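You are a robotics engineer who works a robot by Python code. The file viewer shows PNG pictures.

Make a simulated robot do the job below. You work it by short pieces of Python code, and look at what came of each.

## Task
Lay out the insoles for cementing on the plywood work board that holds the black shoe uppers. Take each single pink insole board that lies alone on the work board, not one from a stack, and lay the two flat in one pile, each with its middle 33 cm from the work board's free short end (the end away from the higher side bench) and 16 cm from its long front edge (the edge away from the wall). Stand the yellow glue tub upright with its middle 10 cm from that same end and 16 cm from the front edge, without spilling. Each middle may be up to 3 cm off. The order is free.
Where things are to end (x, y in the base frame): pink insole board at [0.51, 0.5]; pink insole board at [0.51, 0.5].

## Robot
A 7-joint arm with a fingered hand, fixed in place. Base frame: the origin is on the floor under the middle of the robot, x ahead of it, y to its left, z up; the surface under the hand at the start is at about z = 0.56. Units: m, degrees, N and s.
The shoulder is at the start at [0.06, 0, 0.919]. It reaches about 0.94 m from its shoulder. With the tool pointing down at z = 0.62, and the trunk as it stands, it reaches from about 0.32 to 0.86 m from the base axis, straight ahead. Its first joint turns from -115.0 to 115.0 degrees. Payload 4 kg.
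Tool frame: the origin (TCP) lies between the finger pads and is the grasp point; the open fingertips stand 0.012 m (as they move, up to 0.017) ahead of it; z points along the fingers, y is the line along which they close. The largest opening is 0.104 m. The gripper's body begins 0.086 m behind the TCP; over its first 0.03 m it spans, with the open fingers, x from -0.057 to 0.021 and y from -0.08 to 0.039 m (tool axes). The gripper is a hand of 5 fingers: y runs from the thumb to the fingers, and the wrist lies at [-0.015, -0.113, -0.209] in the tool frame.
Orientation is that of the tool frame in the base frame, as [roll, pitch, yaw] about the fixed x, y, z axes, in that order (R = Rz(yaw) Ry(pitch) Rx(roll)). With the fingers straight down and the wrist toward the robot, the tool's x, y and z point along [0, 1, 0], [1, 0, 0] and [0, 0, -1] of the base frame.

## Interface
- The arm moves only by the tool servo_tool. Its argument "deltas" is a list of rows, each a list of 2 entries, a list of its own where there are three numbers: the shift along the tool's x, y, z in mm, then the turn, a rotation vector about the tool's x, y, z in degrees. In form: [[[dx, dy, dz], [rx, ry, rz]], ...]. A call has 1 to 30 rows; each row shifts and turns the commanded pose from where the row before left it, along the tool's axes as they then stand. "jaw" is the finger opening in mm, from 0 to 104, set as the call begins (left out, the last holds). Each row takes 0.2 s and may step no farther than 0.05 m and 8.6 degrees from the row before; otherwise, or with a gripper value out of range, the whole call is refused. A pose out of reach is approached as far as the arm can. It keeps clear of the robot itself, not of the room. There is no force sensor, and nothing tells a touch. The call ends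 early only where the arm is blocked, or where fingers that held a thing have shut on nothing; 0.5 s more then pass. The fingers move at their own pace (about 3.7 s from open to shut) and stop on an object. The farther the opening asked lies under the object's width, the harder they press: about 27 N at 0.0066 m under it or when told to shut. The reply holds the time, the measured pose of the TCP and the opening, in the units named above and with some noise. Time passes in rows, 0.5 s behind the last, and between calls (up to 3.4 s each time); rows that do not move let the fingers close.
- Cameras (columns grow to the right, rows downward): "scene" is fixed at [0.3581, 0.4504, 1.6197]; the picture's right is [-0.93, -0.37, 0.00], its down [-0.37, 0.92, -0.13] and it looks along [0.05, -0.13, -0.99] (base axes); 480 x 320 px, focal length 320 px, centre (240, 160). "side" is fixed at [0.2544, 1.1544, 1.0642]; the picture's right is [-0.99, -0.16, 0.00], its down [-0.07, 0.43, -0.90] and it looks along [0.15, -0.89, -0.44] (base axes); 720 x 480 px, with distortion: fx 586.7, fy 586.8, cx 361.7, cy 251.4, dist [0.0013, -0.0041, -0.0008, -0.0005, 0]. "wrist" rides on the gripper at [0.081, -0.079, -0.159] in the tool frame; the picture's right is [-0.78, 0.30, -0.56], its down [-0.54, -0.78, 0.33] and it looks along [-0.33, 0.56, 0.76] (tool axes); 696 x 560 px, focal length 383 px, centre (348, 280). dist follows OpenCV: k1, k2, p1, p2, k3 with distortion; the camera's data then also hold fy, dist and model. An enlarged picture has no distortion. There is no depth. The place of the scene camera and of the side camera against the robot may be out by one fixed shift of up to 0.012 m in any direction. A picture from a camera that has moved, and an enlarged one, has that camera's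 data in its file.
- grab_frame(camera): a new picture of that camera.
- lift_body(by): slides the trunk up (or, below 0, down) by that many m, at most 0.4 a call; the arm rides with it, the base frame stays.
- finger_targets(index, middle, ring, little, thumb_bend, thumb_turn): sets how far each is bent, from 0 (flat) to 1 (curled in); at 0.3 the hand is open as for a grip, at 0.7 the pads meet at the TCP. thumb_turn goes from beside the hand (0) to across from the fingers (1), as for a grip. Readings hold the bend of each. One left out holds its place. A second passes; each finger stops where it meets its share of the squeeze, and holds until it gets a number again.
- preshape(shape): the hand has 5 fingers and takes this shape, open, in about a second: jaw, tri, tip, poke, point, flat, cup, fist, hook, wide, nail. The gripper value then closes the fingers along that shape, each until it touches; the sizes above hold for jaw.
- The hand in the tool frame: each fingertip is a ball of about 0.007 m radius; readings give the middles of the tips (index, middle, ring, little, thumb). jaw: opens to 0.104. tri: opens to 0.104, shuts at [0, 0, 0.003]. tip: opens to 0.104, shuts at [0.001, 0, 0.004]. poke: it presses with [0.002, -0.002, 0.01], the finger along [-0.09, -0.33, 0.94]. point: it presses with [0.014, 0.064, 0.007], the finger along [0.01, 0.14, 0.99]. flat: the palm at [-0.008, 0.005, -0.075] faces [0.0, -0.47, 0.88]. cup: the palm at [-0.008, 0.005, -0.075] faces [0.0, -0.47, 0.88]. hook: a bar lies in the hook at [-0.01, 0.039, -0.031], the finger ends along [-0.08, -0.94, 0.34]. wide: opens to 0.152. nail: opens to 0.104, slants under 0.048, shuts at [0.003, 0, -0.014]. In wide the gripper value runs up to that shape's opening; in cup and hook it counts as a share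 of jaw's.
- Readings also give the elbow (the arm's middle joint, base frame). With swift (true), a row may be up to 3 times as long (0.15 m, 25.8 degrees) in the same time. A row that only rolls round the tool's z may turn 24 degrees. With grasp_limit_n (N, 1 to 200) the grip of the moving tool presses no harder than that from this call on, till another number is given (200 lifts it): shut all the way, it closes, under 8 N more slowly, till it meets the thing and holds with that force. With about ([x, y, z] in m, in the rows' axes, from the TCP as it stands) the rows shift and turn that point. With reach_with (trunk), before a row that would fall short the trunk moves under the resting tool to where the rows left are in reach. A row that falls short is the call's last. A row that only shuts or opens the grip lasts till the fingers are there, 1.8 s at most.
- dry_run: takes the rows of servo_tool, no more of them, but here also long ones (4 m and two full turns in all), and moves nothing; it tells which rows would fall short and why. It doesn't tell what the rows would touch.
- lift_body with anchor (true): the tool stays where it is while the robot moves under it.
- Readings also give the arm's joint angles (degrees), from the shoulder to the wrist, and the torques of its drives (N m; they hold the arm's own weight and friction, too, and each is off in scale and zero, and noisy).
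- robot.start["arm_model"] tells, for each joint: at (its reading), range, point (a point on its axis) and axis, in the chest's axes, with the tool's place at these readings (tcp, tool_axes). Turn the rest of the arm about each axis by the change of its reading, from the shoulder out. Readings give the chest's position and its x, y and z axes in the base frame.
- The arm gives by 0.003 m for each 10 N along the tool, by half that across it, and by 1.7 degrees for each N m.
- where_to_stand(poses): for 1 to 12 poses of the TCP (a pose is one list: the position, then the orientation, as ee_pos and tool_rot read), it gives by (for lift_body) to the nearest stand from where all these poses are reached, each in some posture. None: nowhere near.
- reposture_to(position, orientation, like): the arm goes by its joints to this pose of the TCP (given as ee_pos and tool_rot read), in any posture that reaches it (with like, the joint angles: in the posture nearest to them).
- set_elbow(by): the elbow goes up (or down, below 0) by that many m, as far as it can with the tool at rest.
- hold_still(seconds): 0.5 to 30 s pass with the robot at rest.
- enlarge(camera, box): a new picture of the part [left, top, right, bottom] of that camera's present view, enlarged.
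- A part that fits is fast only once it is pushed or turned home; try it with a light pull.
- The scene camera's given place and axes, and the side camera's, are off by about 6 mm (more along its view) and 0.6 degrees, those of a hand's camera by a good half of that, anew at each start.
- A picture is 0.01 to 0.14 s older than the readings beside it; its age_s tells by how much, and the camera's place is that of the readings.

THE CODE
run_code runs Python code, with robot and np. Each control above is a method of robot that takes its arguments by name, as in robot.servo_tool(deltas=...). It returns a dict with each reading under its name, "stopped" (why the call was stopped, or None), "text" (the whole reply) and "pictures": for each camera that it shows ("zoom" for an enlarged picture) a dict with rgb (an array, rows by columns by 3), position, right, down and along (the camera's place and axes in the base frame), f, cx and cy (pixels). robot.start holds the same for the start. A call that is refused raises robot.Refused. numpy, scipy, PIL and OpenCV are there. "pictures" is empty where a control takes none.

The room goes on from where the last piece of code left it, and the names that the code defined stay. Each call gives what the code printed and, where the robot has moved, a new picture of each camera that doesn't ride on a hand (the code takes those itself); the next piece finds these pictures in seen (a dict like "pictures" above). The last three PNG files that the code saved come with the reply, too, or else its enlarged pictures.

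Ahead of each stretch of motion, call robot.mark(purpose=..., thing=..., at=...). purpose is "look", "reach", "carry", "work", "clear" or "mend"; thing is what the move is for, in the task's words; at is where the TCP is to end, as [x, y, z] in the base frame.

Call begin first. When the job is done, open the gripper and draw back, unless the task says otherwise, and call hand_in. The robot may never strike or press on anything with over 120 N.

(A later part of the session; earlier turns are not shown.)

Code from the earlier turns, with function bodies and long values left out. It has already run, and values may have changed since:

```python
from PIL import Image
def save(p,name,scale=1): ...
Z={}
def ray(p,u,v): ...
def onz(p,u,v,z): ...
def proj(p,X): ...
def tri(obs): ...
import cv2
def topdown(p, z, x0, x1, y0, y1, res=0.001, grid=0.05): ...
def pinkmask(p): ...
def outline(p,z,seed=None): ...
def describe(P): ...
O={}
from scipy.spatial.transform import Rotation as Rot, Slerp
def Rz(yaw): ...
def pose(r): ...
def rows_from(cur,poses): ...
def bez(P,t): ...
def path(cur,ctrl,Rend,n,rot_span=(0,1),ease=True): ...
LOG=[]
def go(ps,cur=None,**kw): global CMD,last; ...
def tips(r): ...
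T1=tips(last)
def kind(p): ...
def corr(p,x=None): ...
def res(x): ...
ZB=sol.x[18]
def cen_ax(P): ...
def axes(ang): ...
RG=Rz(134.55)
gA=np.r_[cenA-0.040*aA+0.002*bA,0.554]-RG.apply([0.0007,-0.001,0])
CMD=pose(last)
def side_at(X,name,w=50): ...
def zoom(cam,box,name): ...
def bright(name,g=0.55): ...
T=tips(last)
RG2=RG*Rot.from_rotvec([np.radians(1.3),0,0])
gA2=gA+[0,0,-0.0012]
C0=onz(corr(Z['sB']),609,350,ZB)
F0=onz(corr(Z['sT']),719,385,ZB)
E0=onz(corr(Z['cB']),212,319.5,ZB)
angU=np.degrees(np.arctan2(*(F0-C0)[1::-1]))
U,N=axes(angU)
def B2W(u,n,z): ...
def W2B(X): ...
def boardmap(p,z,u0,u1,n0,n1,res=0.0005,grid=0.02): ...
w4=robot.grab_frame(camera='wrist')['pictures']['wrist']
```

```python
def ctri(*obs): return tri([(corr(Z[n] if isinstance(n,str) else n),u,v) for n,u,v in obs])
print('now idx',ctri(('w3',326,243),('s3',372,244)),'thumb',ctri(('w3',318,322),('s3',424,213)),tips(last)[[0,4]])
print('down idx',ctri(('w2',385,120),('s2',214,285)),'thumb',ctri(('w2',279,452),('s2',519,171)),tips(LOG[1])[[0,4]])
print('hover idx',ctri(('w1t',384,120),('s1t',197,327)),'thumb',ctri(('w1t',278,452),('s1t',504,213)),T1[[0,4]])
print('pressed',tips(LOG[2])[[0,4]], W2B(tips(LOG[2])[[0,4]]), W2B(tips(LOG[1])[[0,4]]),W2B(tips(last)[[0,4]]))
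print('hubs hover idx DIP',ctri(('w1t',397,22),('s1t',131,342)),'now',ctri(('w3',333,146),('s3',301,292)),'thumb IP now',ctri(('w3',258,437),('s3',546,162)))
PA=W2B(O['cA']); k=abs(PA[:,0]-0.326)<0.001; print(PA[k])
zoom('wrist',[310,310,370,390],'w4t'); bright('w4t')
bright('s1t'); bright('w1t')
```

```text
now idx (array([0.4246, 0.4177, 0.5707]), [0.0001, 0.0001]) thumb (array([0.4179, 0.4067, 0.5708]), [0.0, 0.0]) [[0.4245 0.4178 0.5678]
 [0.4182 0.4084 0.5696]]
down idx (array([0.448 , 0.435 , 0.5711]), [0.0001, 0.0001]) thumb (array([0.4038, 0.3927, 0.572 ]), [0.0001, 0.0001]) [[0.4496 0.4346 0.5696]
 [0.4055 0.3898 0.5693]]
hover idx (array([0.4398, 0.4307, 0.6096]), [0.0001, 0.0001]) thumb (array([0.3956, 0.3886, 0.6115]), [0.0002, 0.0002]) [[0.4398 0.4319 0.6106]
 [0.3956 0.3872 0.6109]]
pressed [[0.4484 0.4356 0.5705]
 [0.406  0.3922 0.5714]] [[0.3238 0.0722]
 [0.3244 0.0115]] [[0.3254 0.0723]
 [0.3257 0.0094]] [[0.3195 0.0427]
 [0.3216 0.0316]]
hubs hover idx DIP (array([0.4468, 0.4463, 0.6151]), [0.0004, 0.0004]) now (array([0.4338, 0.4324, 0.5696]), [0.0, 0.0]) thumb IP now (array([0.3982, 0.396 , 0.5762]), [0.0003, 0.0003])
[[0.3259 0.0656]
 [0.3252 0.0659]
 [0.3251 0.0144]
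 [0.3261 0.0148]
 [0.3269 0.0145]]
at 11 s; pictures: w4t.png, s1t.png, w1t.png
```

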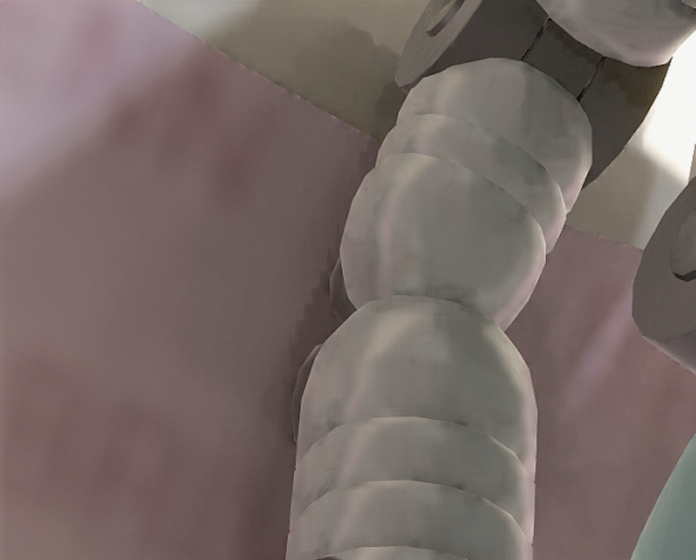

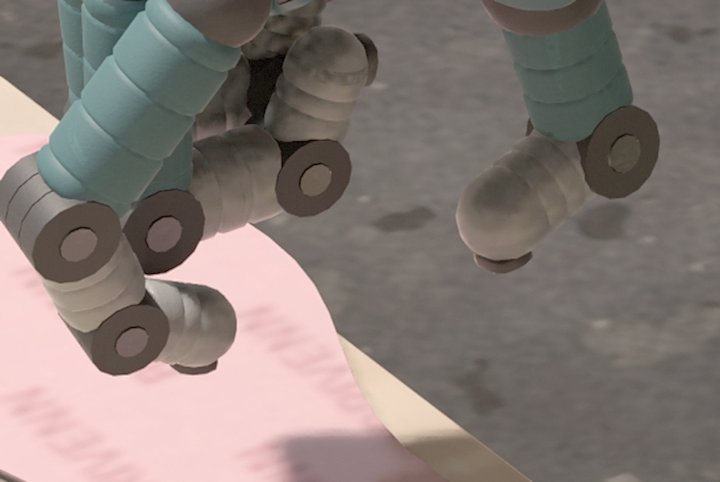

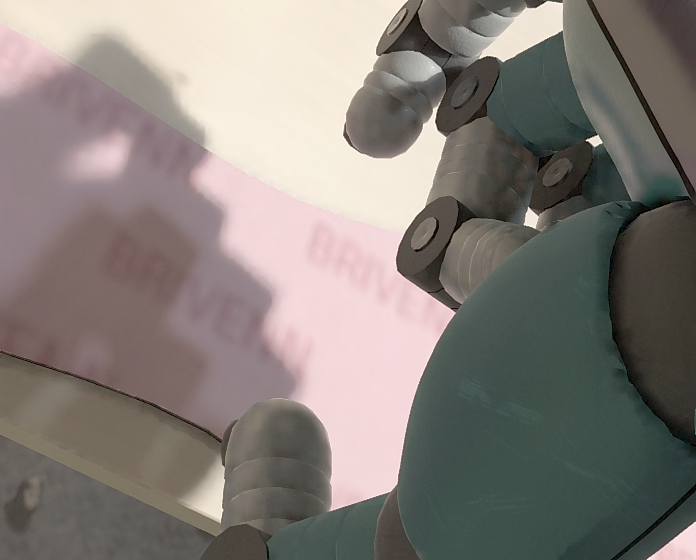

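```python
def tiltR(yaw,deg): return Rz(yaw)*Rot.from_rotvec([np.radians(deg),0,0])
IDX=np.array([0.0012,0.0304,-0.014])
YAWB=angU+180
RA=tiltR(YAWB+1.0,4.5)
hov=B2W(0.390,0.073,ZB+0.009+0.020)-RA.apply(IDX)
robot.mark(purpose='mend',thing='pink insole board',at=hov.round(4).tolist())
go([(CMD[0]+[0,0,0.006],CMD[1]),(CMD[0]+[0,0,0.015],CMD[1])])
go(path(CMD,[CMD[0]+[0,0,0.008],hov+[0,0,0.004],hov],RA,8),jaw=47)
last=robot.finger_targets(thumb_bend=0.2); print(last['text'])
print(W2B(tips(last)[[0,4]]),tips(last)[[0,4],2])
side_at(hov+[0,0,0.01],'s5',60); bright('s5',0.7); zoom('wrist',[200,250,480,550],'w5'); bright('w5',0.7)
```

```text
t: 12.1
ee_pos: [0.4276, 0.4123, 0.5669]
tool_rot: [-179.1, -0.1, 134.5]
opening: 0.0003
shape: nail
bend: [0.78, 1.0, 1.0, 1.0, 1.0, 1.0]
fingertips: [[0.0053, 0.0011, -0.0145], [-0.0078, -0.0024, -0.0593], [-0.0252, -0.0039, -0.066], [-0.0371, -0.0051, -0.0706], [0.0031, -0.0095, -0.0163]]
joint angles: [-62.0, 61.0, -19.0, 97.5, -33.7, -15.9, 49.0]
joint torques: [1.0, -13.8, -1.95, -3.91, 0.07, -0.39, -0.06]
elbow: [0.2048, 0.2692, 1.0902]
joints allow a turn about the tool's z of: [170.0, -340.0]
trunk travel left (down, up): [-0.499, 0.491]
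chest position: [0.0011, 0.0015, 0.9191]
chest axes: [[1.0, 0.0, -0.0011], [0.0, 1.0, -0.0022], [0.0011, 0.0022, 1.0]]
stopped None err mm [-0.3677 -0.1113 -0.9   ]
t: 14.1
ee_pos: [0.4757, 0.3659, 0.5777]
tool_rot: [-176.1, -0.2, 136.2]
opening: 0.0481
shape: nail
bend: [0.61, 0.93, 0.95, 0.96, 0.39, 1.0]
fingertips: [[0.0006, 0.03, -0.0141], [-0.0083, -0.0025, -0.0473], [-0.0248, -0.0069, -0.0551], [-0.0367, -0.0076, -0.062], [0.0007, -0.0314, -0.0134]]
joint angles: [-42.7, 57.7, -5.8, 95.3, -52.0, -9.9, 48.8]
joint torques: [0.89, -13.29, 0.11, -5.24, 0.04, -0.46, -0.11]
elbow: [0.2754, 0.2012, 1.1057]
joints allow a turn about the tool's z of: [180.0, -340.0]
trunk travel left (down, up): [-0.499, 0.491]
chest position: [0.0015, 0.0012, 0.9191]
chest axes: [[1.0, 0.0, -0.0015], [0.0, 1.0, -0.0019], [0.0015, 0.0019, 1.0]]
stopped None err mm [ 0.7469 -0.1278  0.4805]
t: 15.6
ee_pos: [0.4758, 0.3659, 0.5776]
tool_rot: [-176.1, 0.0, 136.2]
opening: 0.0564
shape: fingers
bend: [0.61, 0.93, 0.95, 0.96, 0.38, 1.0]
fingertips: [[0.0006, 0.03, -0.0141], [-0.0083, -0.0025, -0.0473], [-0.0248, -0.0069, -0.0551], [-0.0367, -0.0076, -0.062], [-0.0069, -0.0396, -0.0055]]
joint angles: [-42.7, 57.8, -5.9, 95.3, -52.0, -10.0, 48.8]
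joint torques: [0.63, -13.32, -0.04, -5.12, 0.05, -0.45, -0.13]
elbow: [0.2754, 0.2012, 1.1057]
trunk travel left (down, up): [-0.499, 0.491]
chest position: [0.0014, 0.0013, 0.9191]
chest axes: [[1.0, 0.0, -0.0015], [0.0, 1.0, -0.0019], [0.0015, 0.0019, 1.0]]
[[0.3913 0.073 ]
 [0.4001 0.0031]] [0.5896 0.5858]
at 16 s; pictures: scene, side, s5.png, w5.png
```

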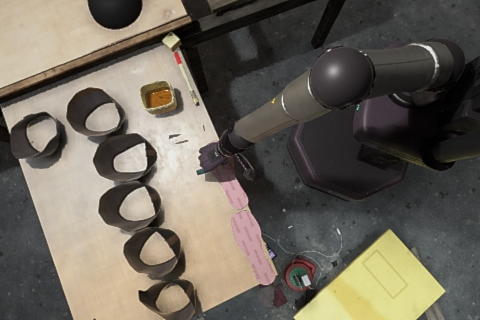

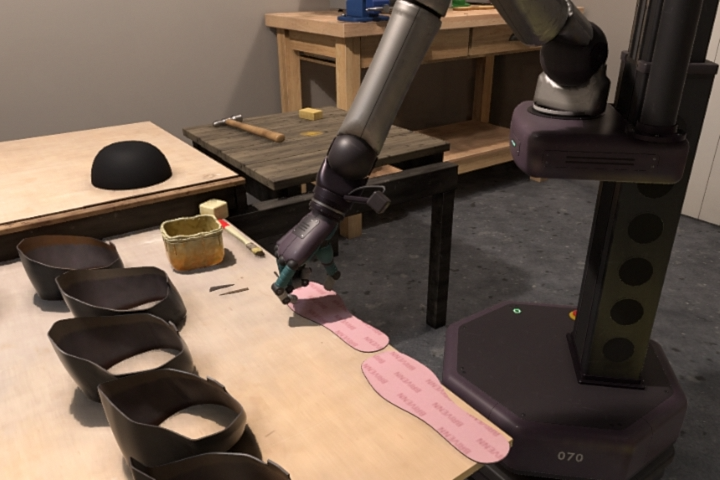

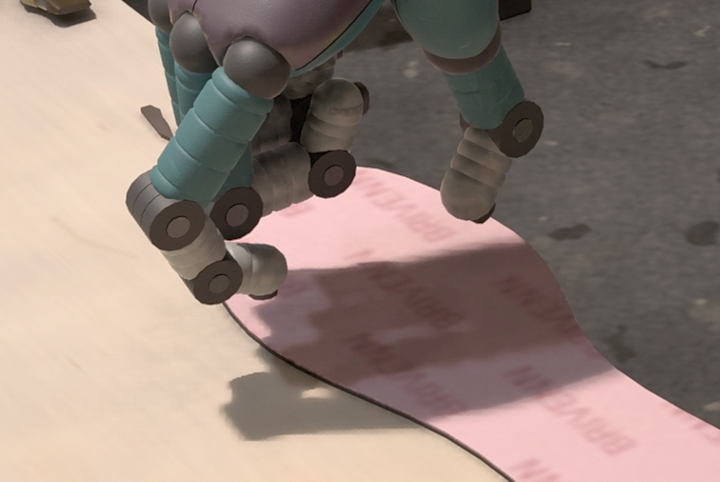

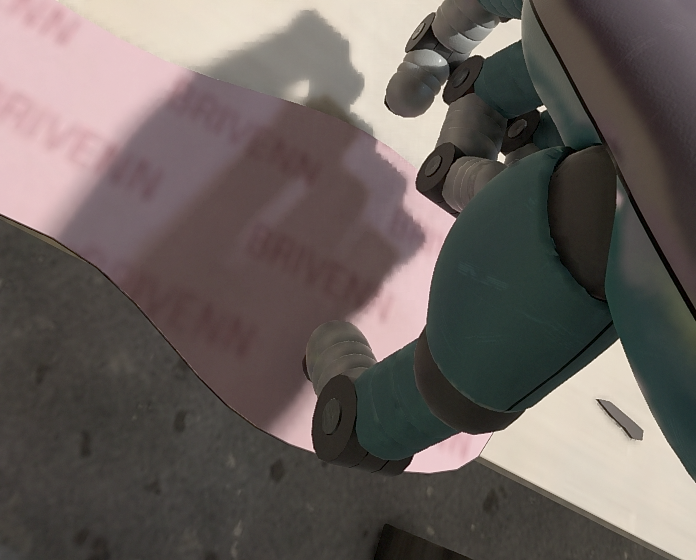

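```python
last=robot.hold_still(seconds=0.5); print(last['text'])
print(W2B(tips(last)[[0,4]]),tips(last)[[0,4],2])
side_at(hov+[0,0,0.01],'s6',60); bright('s6',0.7); zoom('wrist',[200,250,480,550],'w6'); bright('w6',0.7)
```

```text
t: 16.1
ee_pos: [0.4758, 0.3658, 0.5776]
tool_rot: [-176.1, 0.0, 136.2]
opening: 0.062
shape: fingers
bend: [0.61, 0.93, 0.95, 0.96, 0.38, 1.0]
fingertips: [[0.0006, 0.03, -0.0141], [-0.0083, -0.0025, -0.0473], [-0.0248, -0.0069, -0.0551], [-0.0367, -0.0076, -0.062], [-0.0073, -0.0453, -0.003]]
joint angles: [-42.7, 57.8, -5.9, 95.3, -52.0, -10.0, 48.8]
joint torques: [1.05, -13.36, -0.08, -4.94, 0.13, -0.37, -0.08]
elbow: [0.2754, 0.2012, 1.1057]
trunk travel left (down, up): [-0.499, 0.491]
chest position: [0.0014, 0.0013, 0.9191]
chest axes: [[1.0, 0.0, -0.0015], [0.0, 1.0, -0.0019], [0.0015, 0.0019, 1.0]]
[[ 0.3913  0.0729]
 [ 0.4006 -0.0028]] [0.5896 0.5837]
at 16 s; pictures: scene, side, s6.png, w6.png
```

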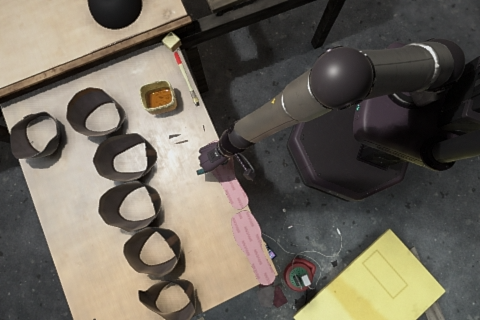

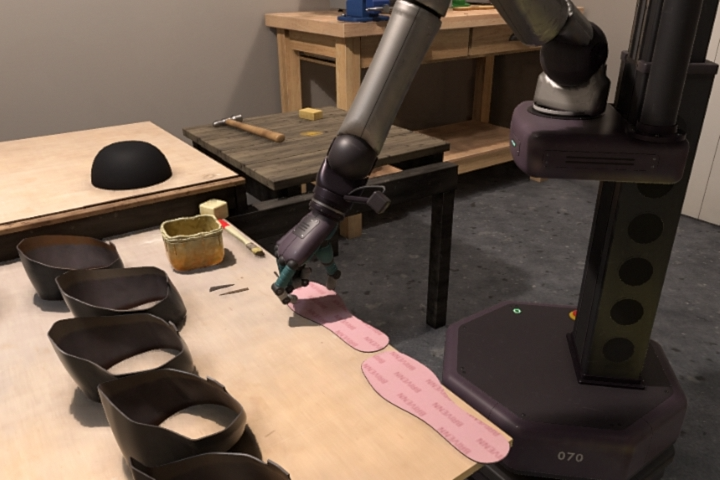

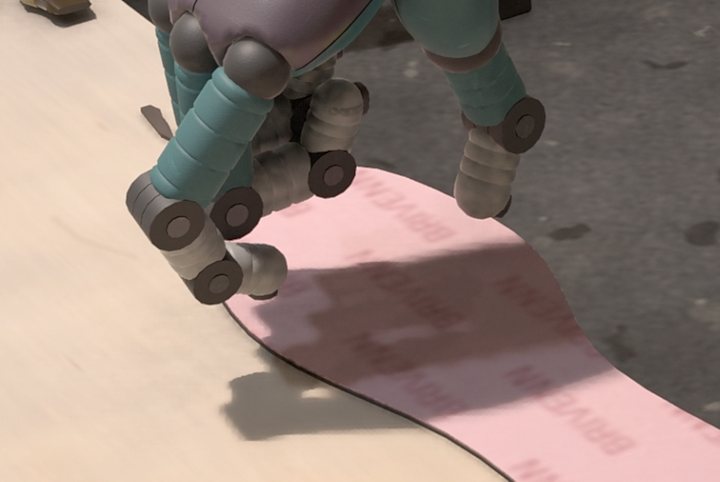

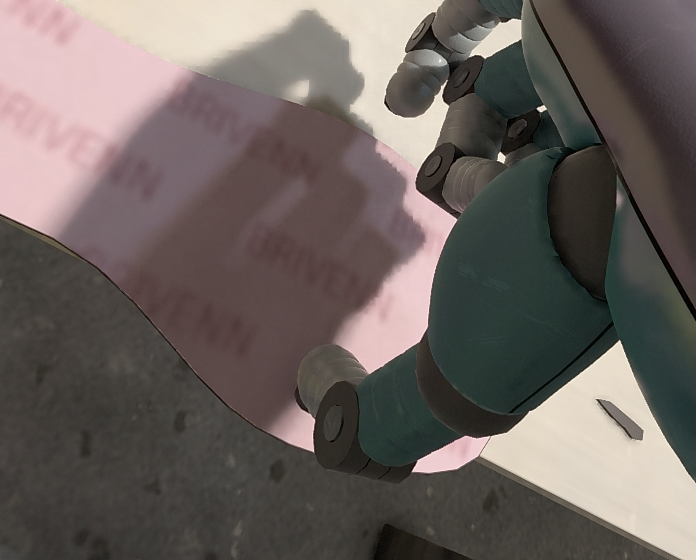

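```python
last=robot.hold_still(seconds=2.0); print(last['text'])
print(W2B(tips(last)[[0,4]]),tips(last)[[0,4],2])
side_at(hov+[0,0,0.01],'s6',60); bright('s6',0.7); zoom('wrist',[200,250,480,550],'w6'); bright('w6',0.7)
w6f=robot.grab_frame(camera='wrist')['pictures']['wrist']; zoom('side',[260,260,420,370],'s6f')
O['A2']=outline(corr(Z['s6f']),ZB+0.0023)
Image.fromarray(np.vstack([boardmap(p,ZB+0.0023,0.18,0.52,-0.05,0.11,res=0.0004) for p in [Z['s6f'],w6f]])).save('m4.png'); bright('s6',0.7);bright('w6',0.7)
```

```text
t: 18.1
ee_pos: [0.4758, 0.3658, 0.5776]
tool_rot: [-176.1, 0.0, 136.2]
opening: 0.0795
shape: fingers
bend: [0.61, 0.93, 0.95, 0.96, 0.35, 1.0]
fingertips: [[0.0006, 0.03, -0.0141], [-0.0083, -0.0025, -0.0473], [-0.0248, -0.0069, -0.0551], [-0.0367, -0.0076, -0.062], [-0.018, -0.0609, -0.0027]]
joint angles: [-42.7, 57.8, -5.9, 95.3, -52.0, -10.0, 48.8]
joint torques: [0.65, -13.56, 0.27, -5.53, 0.11, -0.51, -0.03]
elbow: [0.2754, 0.2012, 1.1057]
trunk travel left (down, up): [-0.499, 0.491]
chest position: [0.0014, 0.0013, 0.9191]
chest axes: [[1.0, 0.0, -0.0015], [0.0, 1.0, -0.0019], [0.0015, 0.0019, 1.0]]
[[ 0.3913  0.0729]
 [ 0.4116 -0.0182]] [0.5896 0.5844]
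at 18 s; pictures: scene, side, m4.png, s6.png, w6.png
```

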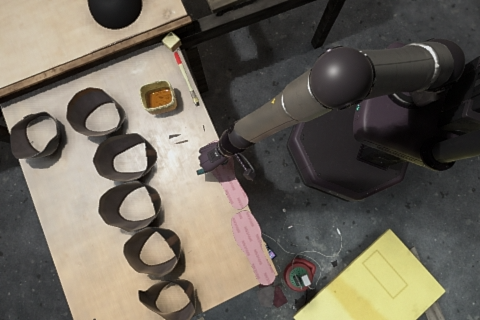

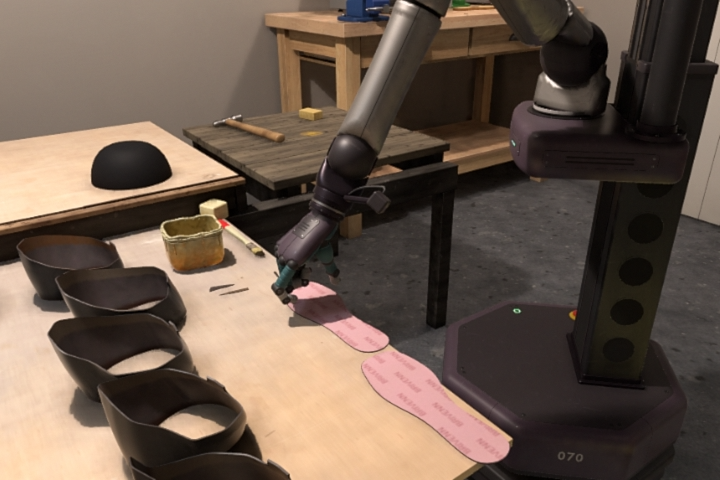

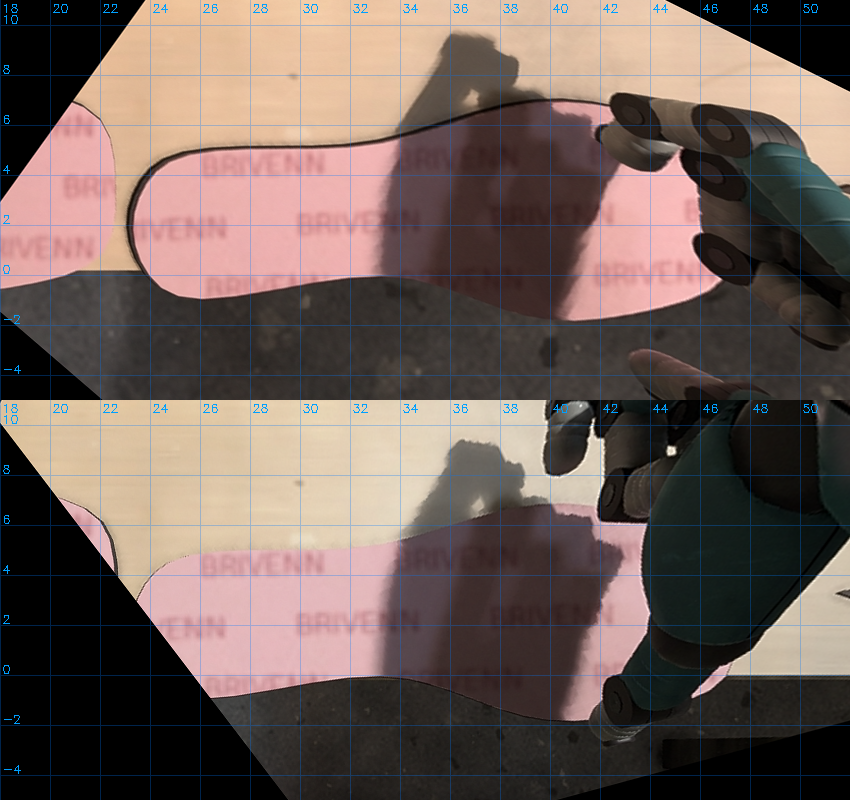

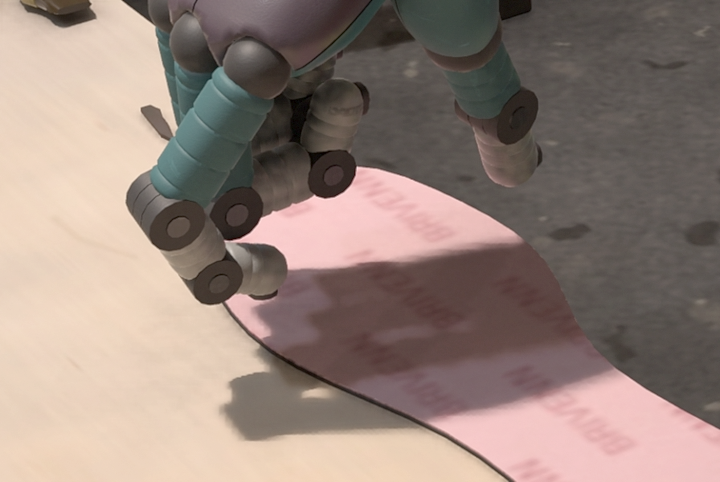

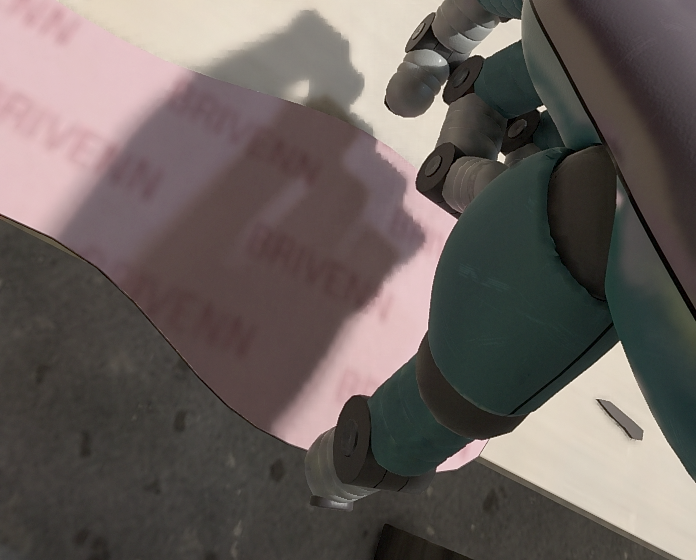

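```python
def brief(r=None):
    r=last if r is None else r
    T=tips(r); print('t',r['t'],'open',r['opening'],'bend',r['bend'],'tool tips',r['fingertips'][0],r['fingertips'][4]); print(' idx',W2B(T[0]),round(T[0,2]-ZB,4),'thumb',W2B(T[4]),round(T[4,2]-ZB,4),'tq',r['joint torques'])
last=robot.finger_targets(thumb_bend=0.2,thumb_turn=0.97); brief()
last=robot.hold_still(seconds=0.5); brief()
side_at(hov+[0,0,0.01],'s6',60); bright('s6',0.7); zoom('wrist',[200,250,480,550],'w6'); bright('w6',0.7)
```

```text
t 19.6 open 0.0826 bend [0.61, 0.93, 0.95, 0.96, 0.28, 1.0] tool tips [0.0006, 0.03, -0.0141] [-0.0115, -0.066, -0.0018]
 idx [0.3913 0.073 ] 0.0298 thumb [ 0.4052 -0.0234] 0.0241 tq [-0.05, -13.77, -0.49, -5.04, 0.07, -0.45, 0.0]
t 20.1 open 0.0827 bend [0.61, 0.93, 0.95, 0.96, 0.25, 1.0] tool tips [0.0006, 0.03, -0.0141] [-0.0081, -0.0653, -0.0022]
 idx [0.3914 0.073 ] 0.0298 thumb [ 0.4019 -0.0227] 0.0244 tq [0.07, -13.37, -0.75, -5.46, 0.03, -0.42, -0.19]
at 20 s; pictures: scene, side, s6.png, w6.png
```

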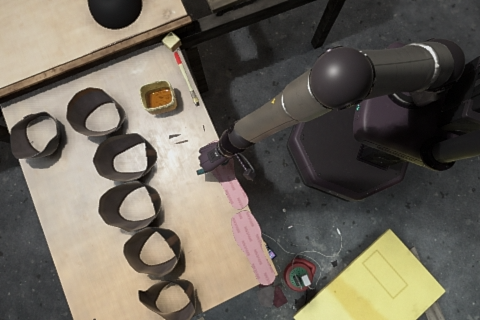

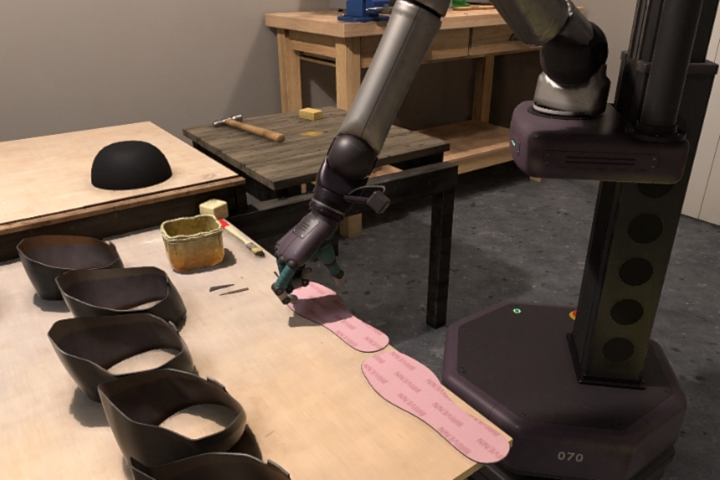

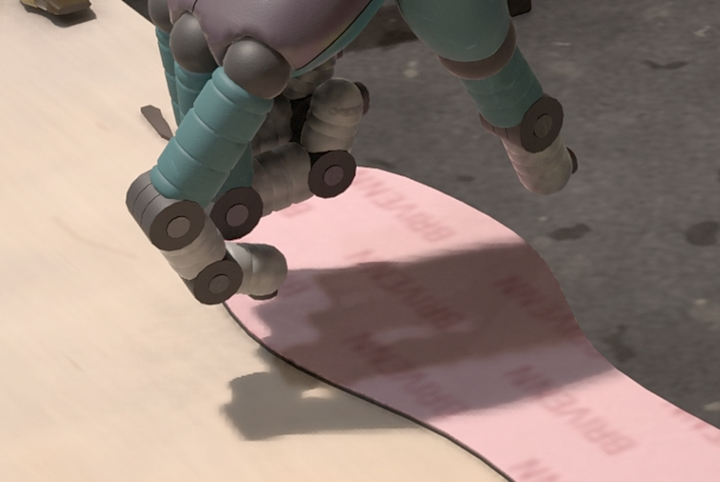

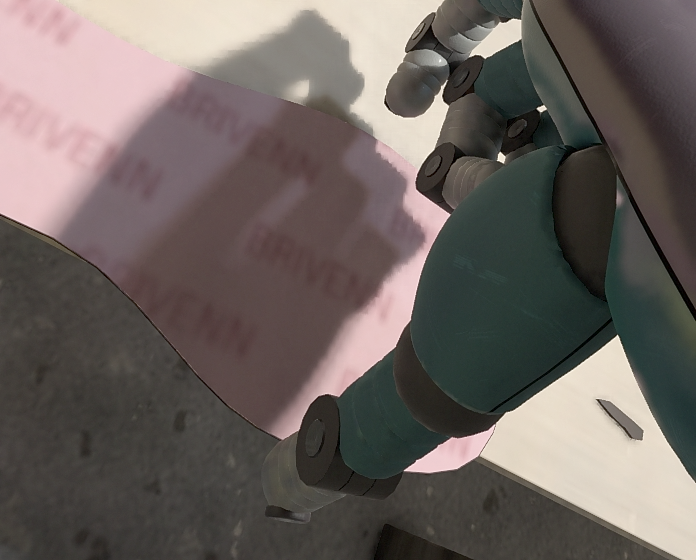

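```python
last=robot.finger_targets(thumb_bend=0.03,thumb_turn=0.97); brief()
last=robot.hold_still(seconds=0.6); brief()
side_at(hov+[0,0,0.01],'s6',60); bright('s6',0.7); zoom('wrist',[200,250,480,550],'w6'); bright('w6',0.7)
```

```text
t 21.6 open 0.0933 bend [0.61, 0.93, 0.95, 0.96, 0.0, 0.96] tool tips [0.0006, 0.03, -0.0141] [0.0019, -0.0767, -0.007]
 idx [0.3914 0.073 ] 0.0298 thumb [ 0.3921 -0.0339] 0.03 tq [0.75, -13.45, -0.1, -5.2, 0.02, -0.43, -0.12]
t 22.2 open 0.0901 bend [0.61, 0.93, 0.95, 0.96, 0.14, 0.93] tool tips [0.0006, 0.03, -0.0141] [0.0069, -0.074, -0.0046]
 idx [0.3913 0.0729] 0.0298 thumb [ 0.387  -0.0316] 0.0274 tq [0.36, -13.76, -1.15, -4.73, 0.07, -0.42, -0.16]
at 22 s; pictures: scene, side, s6.png, w6.png
```

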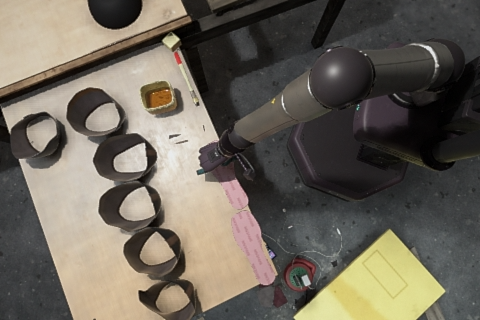

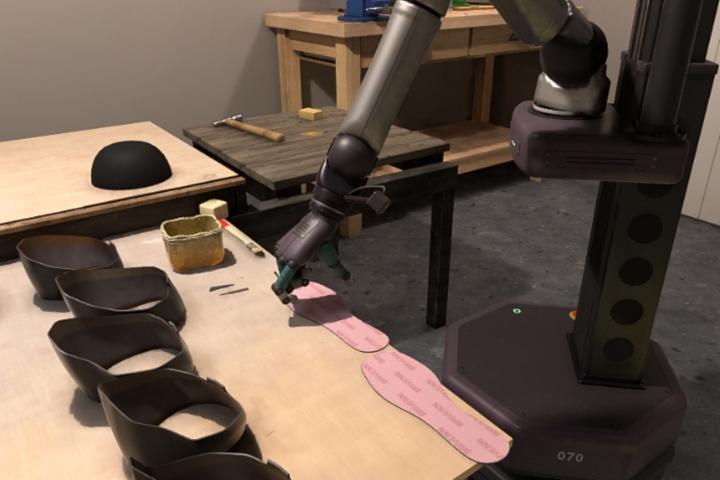

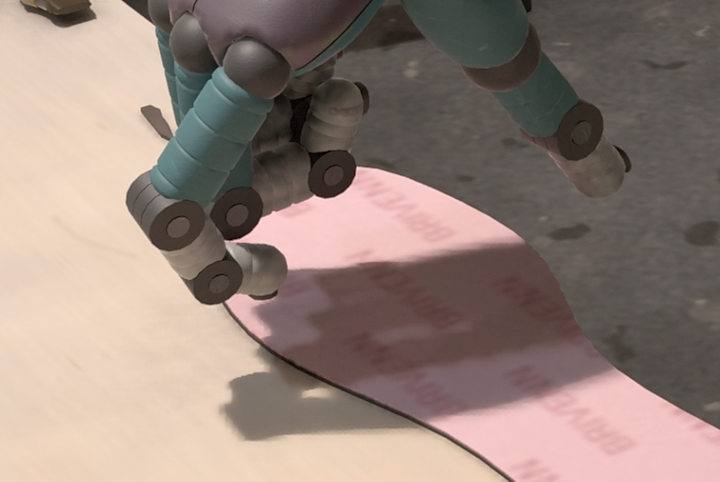

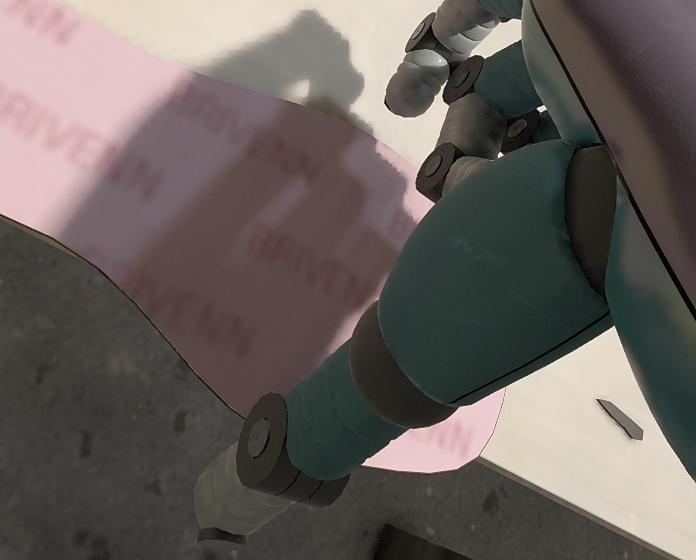

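```python
IDX=np.array([0.0006,0.030,-0.0141])
RA=tiltR(YAWB+1.0,3.5)
p1=B2W(0.391,0.0735,ZB+0.0175)-RA.apply(IDX)
robot.mark(purpose='mend',thing='pink insole board',at=(p1-[0,0,0.01]).round(4).tolist())
go(path(CMD,[p1],RA,4)); brief()
side_at(p1+[0,0,0.005],'s7',55); bright('s7',0.7); zoom('wrist',[200,250,480,560],'w7'); bright('w7',0.7)
```

```text
t: 23.3
ee_pos: [0.4764, 0.3658, 0.565]
tool_rot: [-176.9, -0.2, 136.2]
opening: 0.0911
shape: fingers
bend: [0.61, 0.93, 0.95, 0.96, 0.11, 0.93]
fingertips: [[0.0006, 0.03, -0.0141], [-0.0083, -0.0025, -0.0473], [-0.0248, -0.0069, -0.0551], [-0.0367, -0.0076, -0.062], [0.0063, -0.0747, -0.005]]
joint angles: [-46.1, 59.9, -10.3, 94.9, -50.4, -13.6, 50.3]
joint torques: [-0.67, -13.34, -1.44, -4.72, 0.28, -0.52, -0.14]
elbow: [0.2708, 0.217, 1.0934]
joints allow a turn about the tool's z of: [180.0, -10.0]
trunk travel left (down, up): [-0.499, 0.491]
chest position: [0.0009, 0.0021, 0.918]
chest axes: [[1.0, 0.0, -0.0014], [0.0, 1.0, -0.002], [0.0014, 0.002, 1.0]]
stopped None err mm [ 0.4023 -0.7249 -0.049 ]
t 23.3 open 0.0911 bend [0.61, 0.93, 0.95, 0.96, 0.11, 0.93] tool tips [0.0006, 0.03, -0.0141] [0.0063, -0.0747, -0.005]
 idx [0.3918 0.0732] 0.0177 thumb [ 0.3881 -0.0319] 0.0143 tq [-0.67, -13.34, -1.44, -4.72, 0.28, -0.52, -0.14]
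at 23 s; pictures: scene, side, s7.png, w7.png
```

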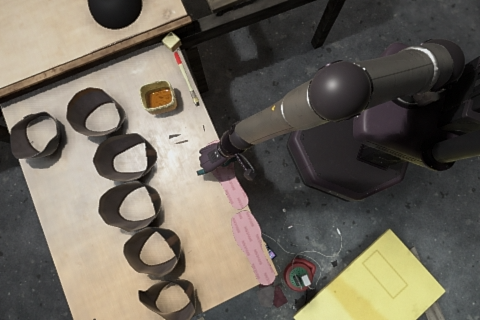

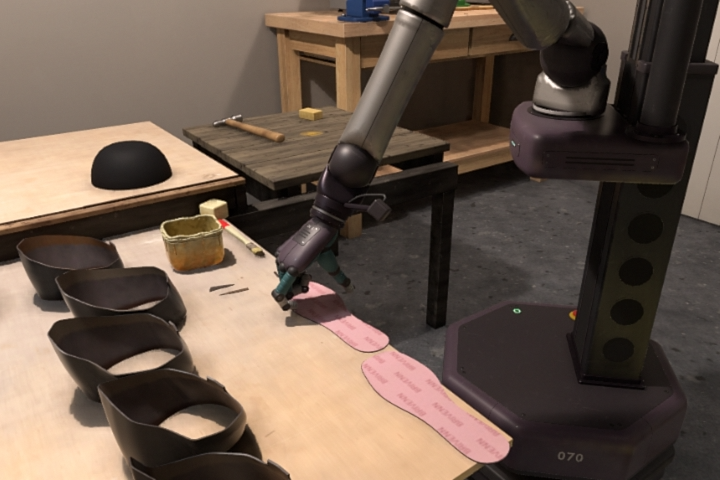

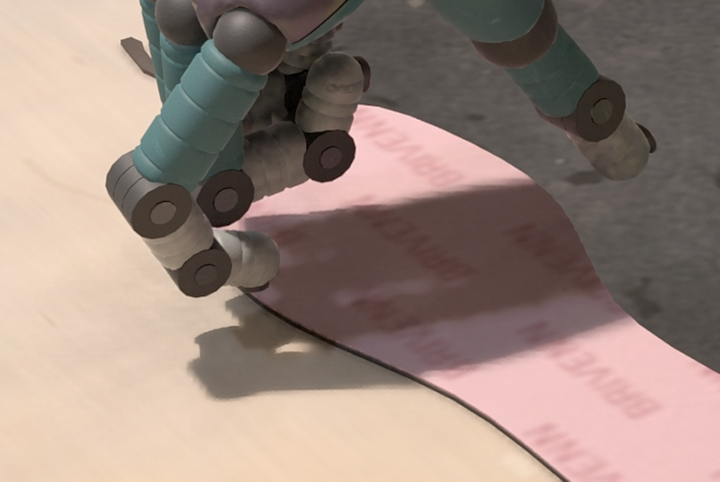

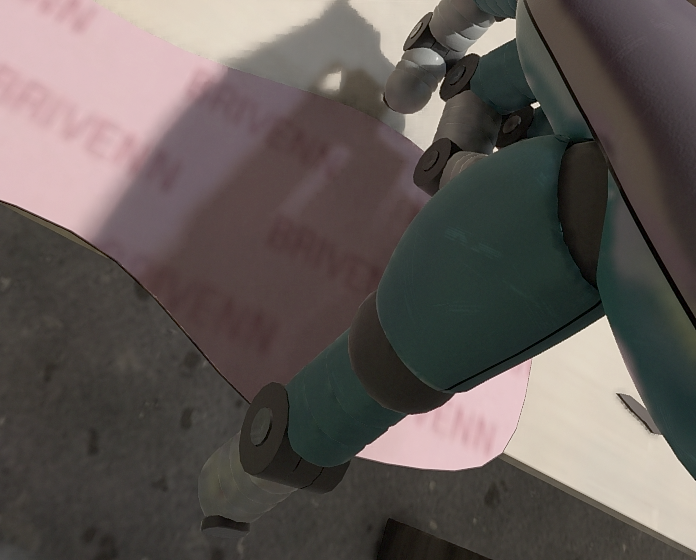

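```python
p2=B2W(0.391,0.0755,ZB+0.0072)-RA.apply(IDX)
robot.mark(purpose='mend',thing='pink insole board',at=p2.round(4).tolist())
go(path(CMD,[p2+[0,0,0.005],p2],RA,4)); brief()
side_at(p2+[0,0,0.005],'s8',50); bright('s8',0.7); zoom('wrist',[200,250,480,560],'w8'); bright('w8',0.7)
side_at(tips(last)[0]-[0,0,0.005],'s8i',14); bright('s8i')
```

```text
t: 24.5
ee_pos: [0.477, 0.3672, 0.5555]
tool_rot: [-177.0, -0.2, 136.2]
opening: 0.0911
shape: fingers
bend: [0.61, 0.93, 0.95, 0.96, 0.1, 0.92]
fingertips: [[0.0006, 0.03, -0.0141], [-0.0083, -0.0025, -0.0473], [-0.0248, -0.0069, -0.0551], [-0.0367, -0.0076, -0.062], [0.0063, -0.0747, -0.005]]
joint angles: [-46.7, 61.7, -11.0, 93.9, -49.0, -14.5, 49.7]
joint torques: [-0.36, -13.14, -2.18, -5.26, 0.15, -0.52, -0.07]
elbow: [0.2719, 0.2229, 1.0828]
joints allow a turn about the tool's z of: [180.0, -10.0]
trunk travel left (down, up): [-0.499, 0.491]
chest position: [0.0009, 0.0021, 0.918]
chest axes: [[1.0, 0.0, -0.0014], [0.0, 1.0, -0.002], [0.0014, 0.002, 1.0]]
stopped None err mm [-0.4087 -0.7423  0.751 ]
t 24.5 open 0.0911 bend [0.61, 0.93, 0.95, 0.96, 0.1, 0.92] tool tips [0.0006, 0.03, -0.0141] [0.0063, -0.0747, -0.005]
 idx [0.3912 0.0746] 0.0082 thumb [ 0.3875 -0.0305] 0.0046 tq [-0.36, -13.14, -2.18, -5.26, 0.15, -0.52, -0.07]
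at 24 s; pictures: scene, side, s8.png, w8.png, s8i.png
```

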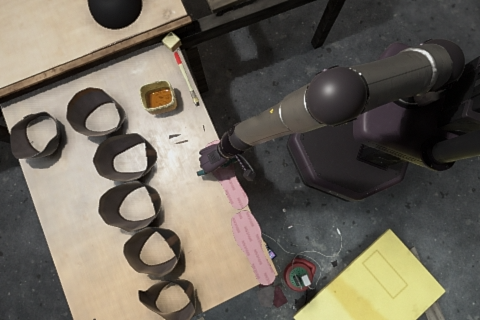

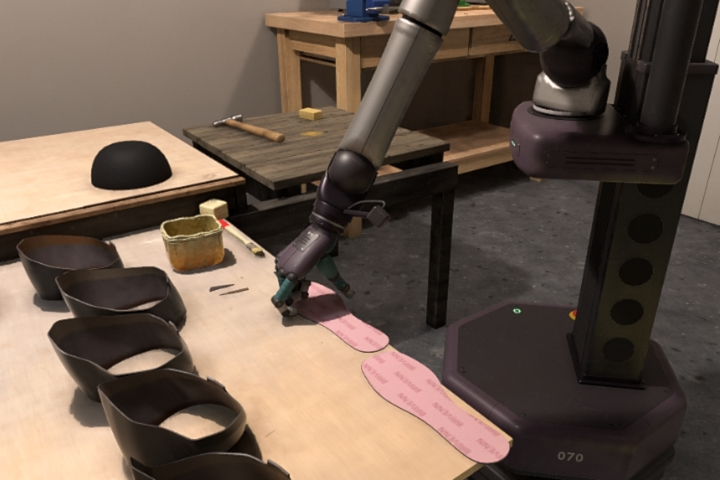

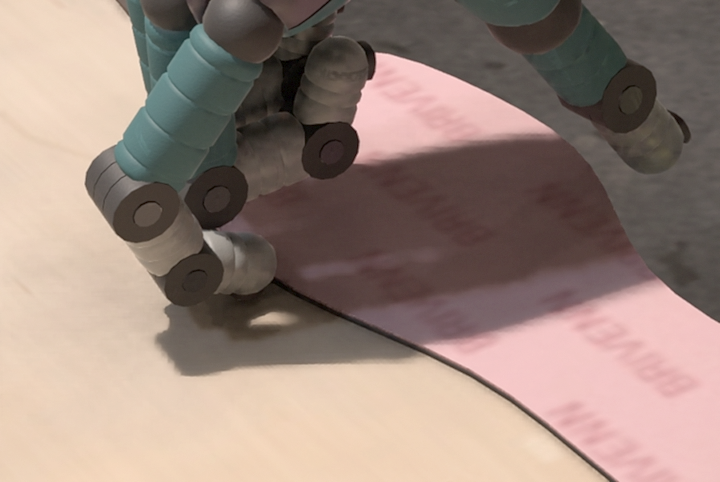

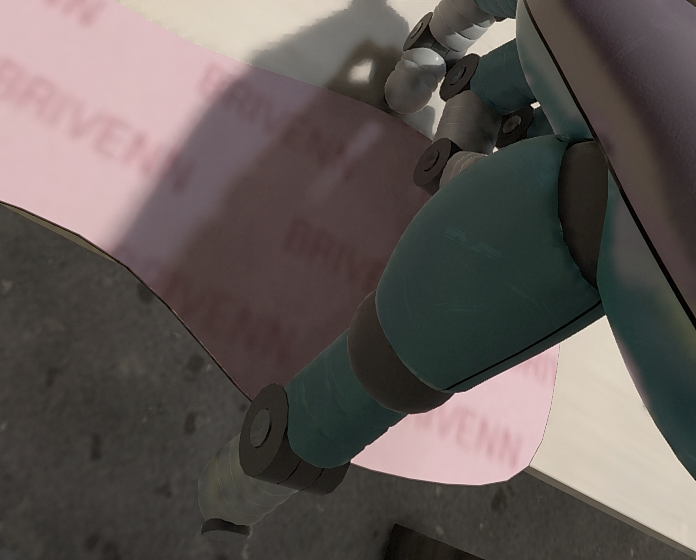

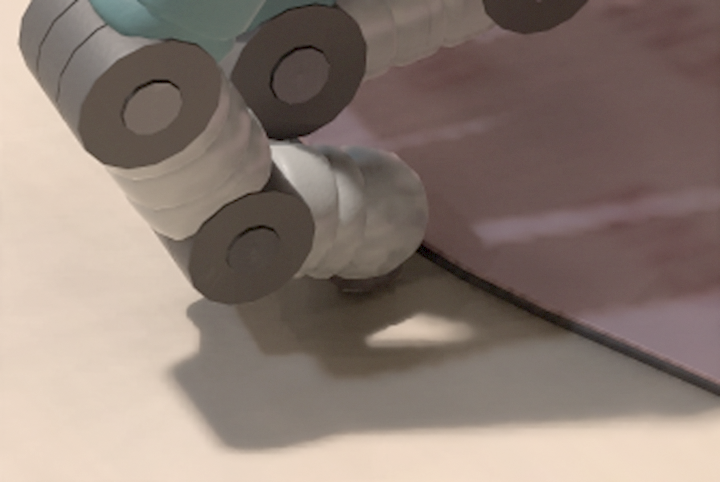

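```python
p3=B2W(0.391,0.0745,ZB+0.0062)-RA.apply(IDX)
robot.mark(purpose='mend',thing='pink insole board',at=p3.round(4).tolist())
go([(p3,RA)]); brief()
last=robot.finger_targets(thumb_bend=0.45,thumb_turn=1.0); brief()
last=robot.hold_still(seconds=1.0); brief()
side_at(p2+[0,0,0.005],'s9',50); bright('s9',0.7); zoom('wrist',[200,250,480,560],'w9'); bright('w9',0.7)
side_at(tips(last)[0]-[0,0,0.005],'s9i',14); bright('s9i')
```

```text
t: 25.3
ee_pos: [0.4765, 0.3679, 0.5544]
tool_rot: [-177.0, -0.2, 136.1]
opening: 0.0916
shape: fingers
bend: [0.61, 0.93, 0.95, 0.96, 0.09, 0.92]
fingertips: [[0.001, 0.0308, -0.0155], [-0.0083, -0.0025, -0.0473], [-0.0248, -0.0069, -0.0551], [-0.0367, -0.0076, -0.062], [0.0062, -0.0765, -0.0047]]
joint angles: [-47.0, 61.8, -11.4, 93.9, -48.5, -14.9, 49.5]
joint torques: [0.57, -12.53, -2.39, -3.55, 0.0, -0.21, -0.14]
elbow: [0.2697, 0.2245, 1.0854]
joints allow a turn about the tool's z of: [180.0, -340.0]
trunk travel left (down, up): [-0.499, 0.491]
chest position: [0.0008, 0.002, 0.918]
chest axes: [[1.0, 0.0, -0.0013], [0.0, 1.0, -0.0019], [0.0013, 0.0019, 1.0]]
stopped None err mm [-0.2032  0.6664  0.651 ]
t 25.3 open 0.0916 bend [0.61, 0.93, 0.95, 0.96, 0.09, 0.92] tool tips [0.001, 0.0308, -0.0155] [0.0062, -0.0765, -0.0047]
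 idx [0.39   0.0756] 0.0085 thumb [ 0.3866 -0.0322] 0.0033 tq [0.57, -12.53, -2.39, -3.55, 0.0, -0.21, -0.14]
t 26.8 open 0.0826 bend [0.58, 0.93, 0.95, 0.96, 0.34, 0.98] tool tips [0.0017, 0.033, -0.0138] [0.0025, -0.0626, 0.0001]
 idx [0.3903 0.0779] 0.0071 thumb [ 0.3916 -0.0183] -0.0019 tq [0.8, -11.85, -1.03, -3.43, 0.08, 0.03, -0.06]
t 27.8 open 0.0827 bend [0.58, 0.93, 0.95, 0.96, 0.34, 0.97] tool tips [0.001, 0.0347, -0.015] [0.0054, -0.0631, 0.0008]
 idx [0.3911 0.0795] 0.0079 thumb [ 0.3885 -0.019 ] -0.0025 tq [0.29, -11.7, -1.59, -4.13, 0.11, -0.09, -0.05]
at 28 s; pictures: scene, side, s9.png, w9.png, s9i.png
```

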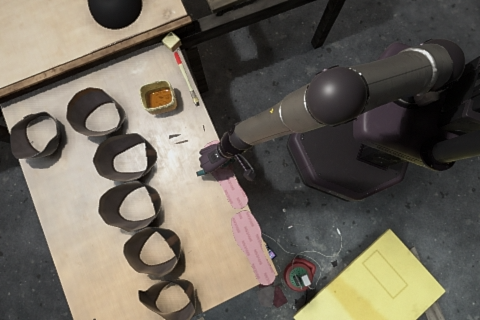

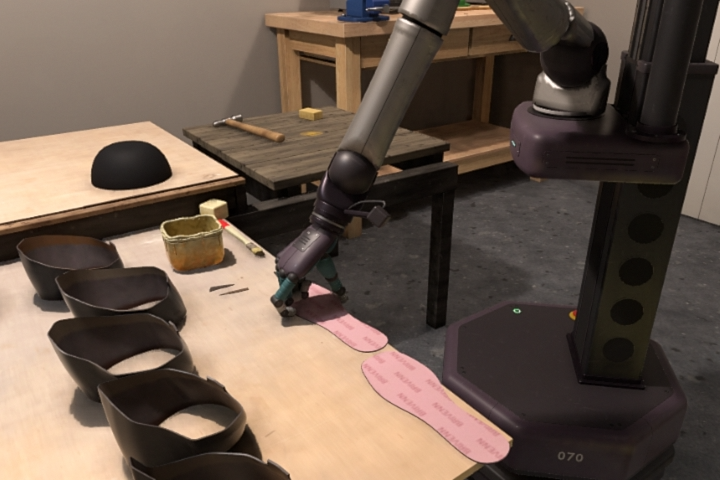

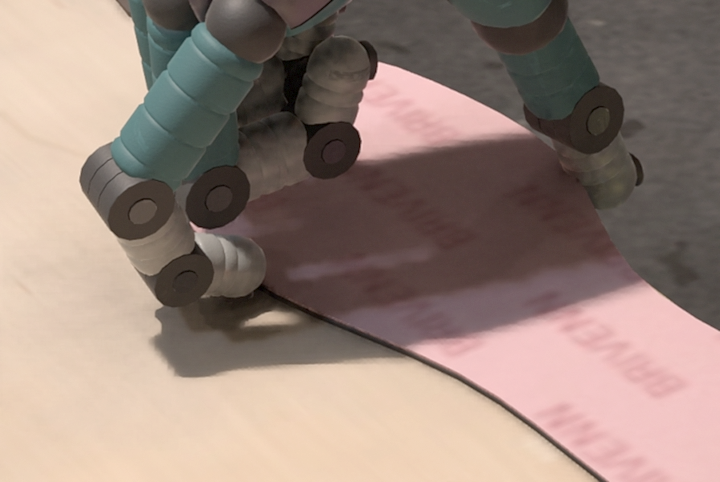

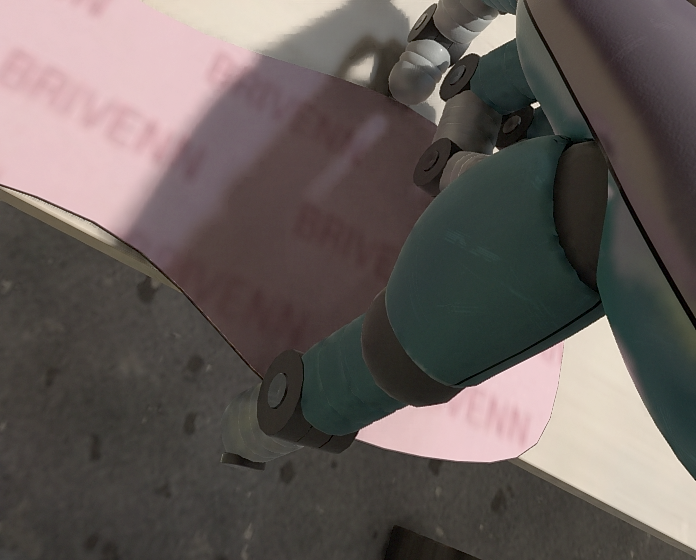

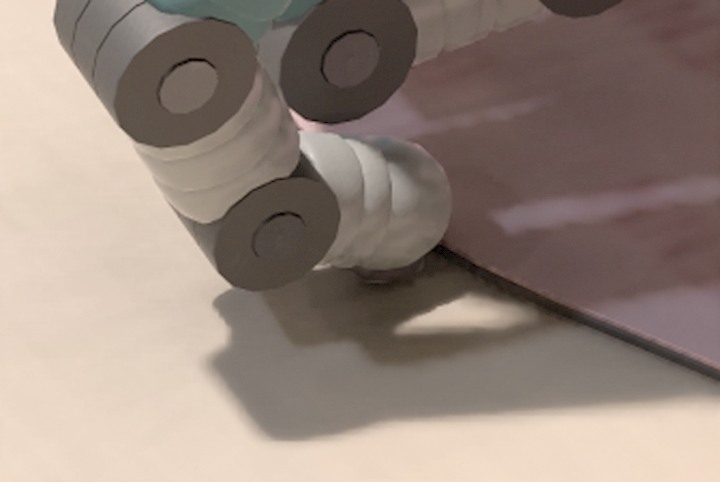

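```python
PILE=np.array([0.512,0.497]); print(W2B(np.r_[PILE,0]),W2B(np.array([0.51,0.5,0])))
p4=p3+[0,0,0.02]
robot.mark(purpose='carry',thing='pink insole board',at=p4.round(4).tolist())
go(path(CMD,[p4],RA,5)); brief()
side_at(p4+[-0.02,0.02,0.005],'s10',80); bright('s10',0.8); zoom('wrist',[200,250,480,560],'w10'); bright('w10',0.7)
side_at(tips(last)[0]-[0,0,0.005],'s10i',14); bright('s10i')
```

```text
[0.3256 0.1606] [0.3221 0.1613]
t: 30.2
ee_pos: [0.4754, 0.3664, 0.5747]
tool_rot: [-176.8, -0.1, 136.2]
opening: 0.0738
shape: fingers
bend: [0.59, 0.93, 0.95, 0.96, 0.35, 1.0]
fingertips: [[0.0006, 0.0324, -0.0145], [-0.0083, -0.0025, -0.0473], [-0.0248, -0.0069, -0.0551], [-0.0367, -0.0076, -0.062], [0.0046, -0.0546, 0.0013]]
joint angles: [-45.0, 58.5, -8.8, 95.3, -51.3, -12.3, 50.2]
joint torques: [0.19, -14.2, -0.57, -4.91, 0.02, -0.25, -0.02]
elbow: [0.2705, 0.2109, 1.1047]
joints allow a turn about the tool's z of: [180.0, -10.0]
trunk travel left (down, up): [-0.499, 0.491]
chest position: [0.0009, 0.0021, 0.918]
chest axes: [[1.0, 0.0, -0.0014], [0.0, 1.0, -0.0019], [0.0014, 0.0019, 1.0]]
stopped None err mm [-1.3032 -0.8336  0.951 ]
t 30.2 open 0.0738 bend [0.59, 0.93, 0.95, 0.96, 0.35, 1.0] tool tips [0.0006, 0.0324, -0.0145] [0.0046, -0.0546, 0.0013]
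 idx [0.3906 0.0753] 0.0276 thumb [ 0.3882 -0.0125] 0.0167 tq [0.19, -14.2, -0.57, -4.91, 0.02, -0.25, -0.02]
at 30 s; pictures: scene, side, s10.png, w10.png, s10i.png
```

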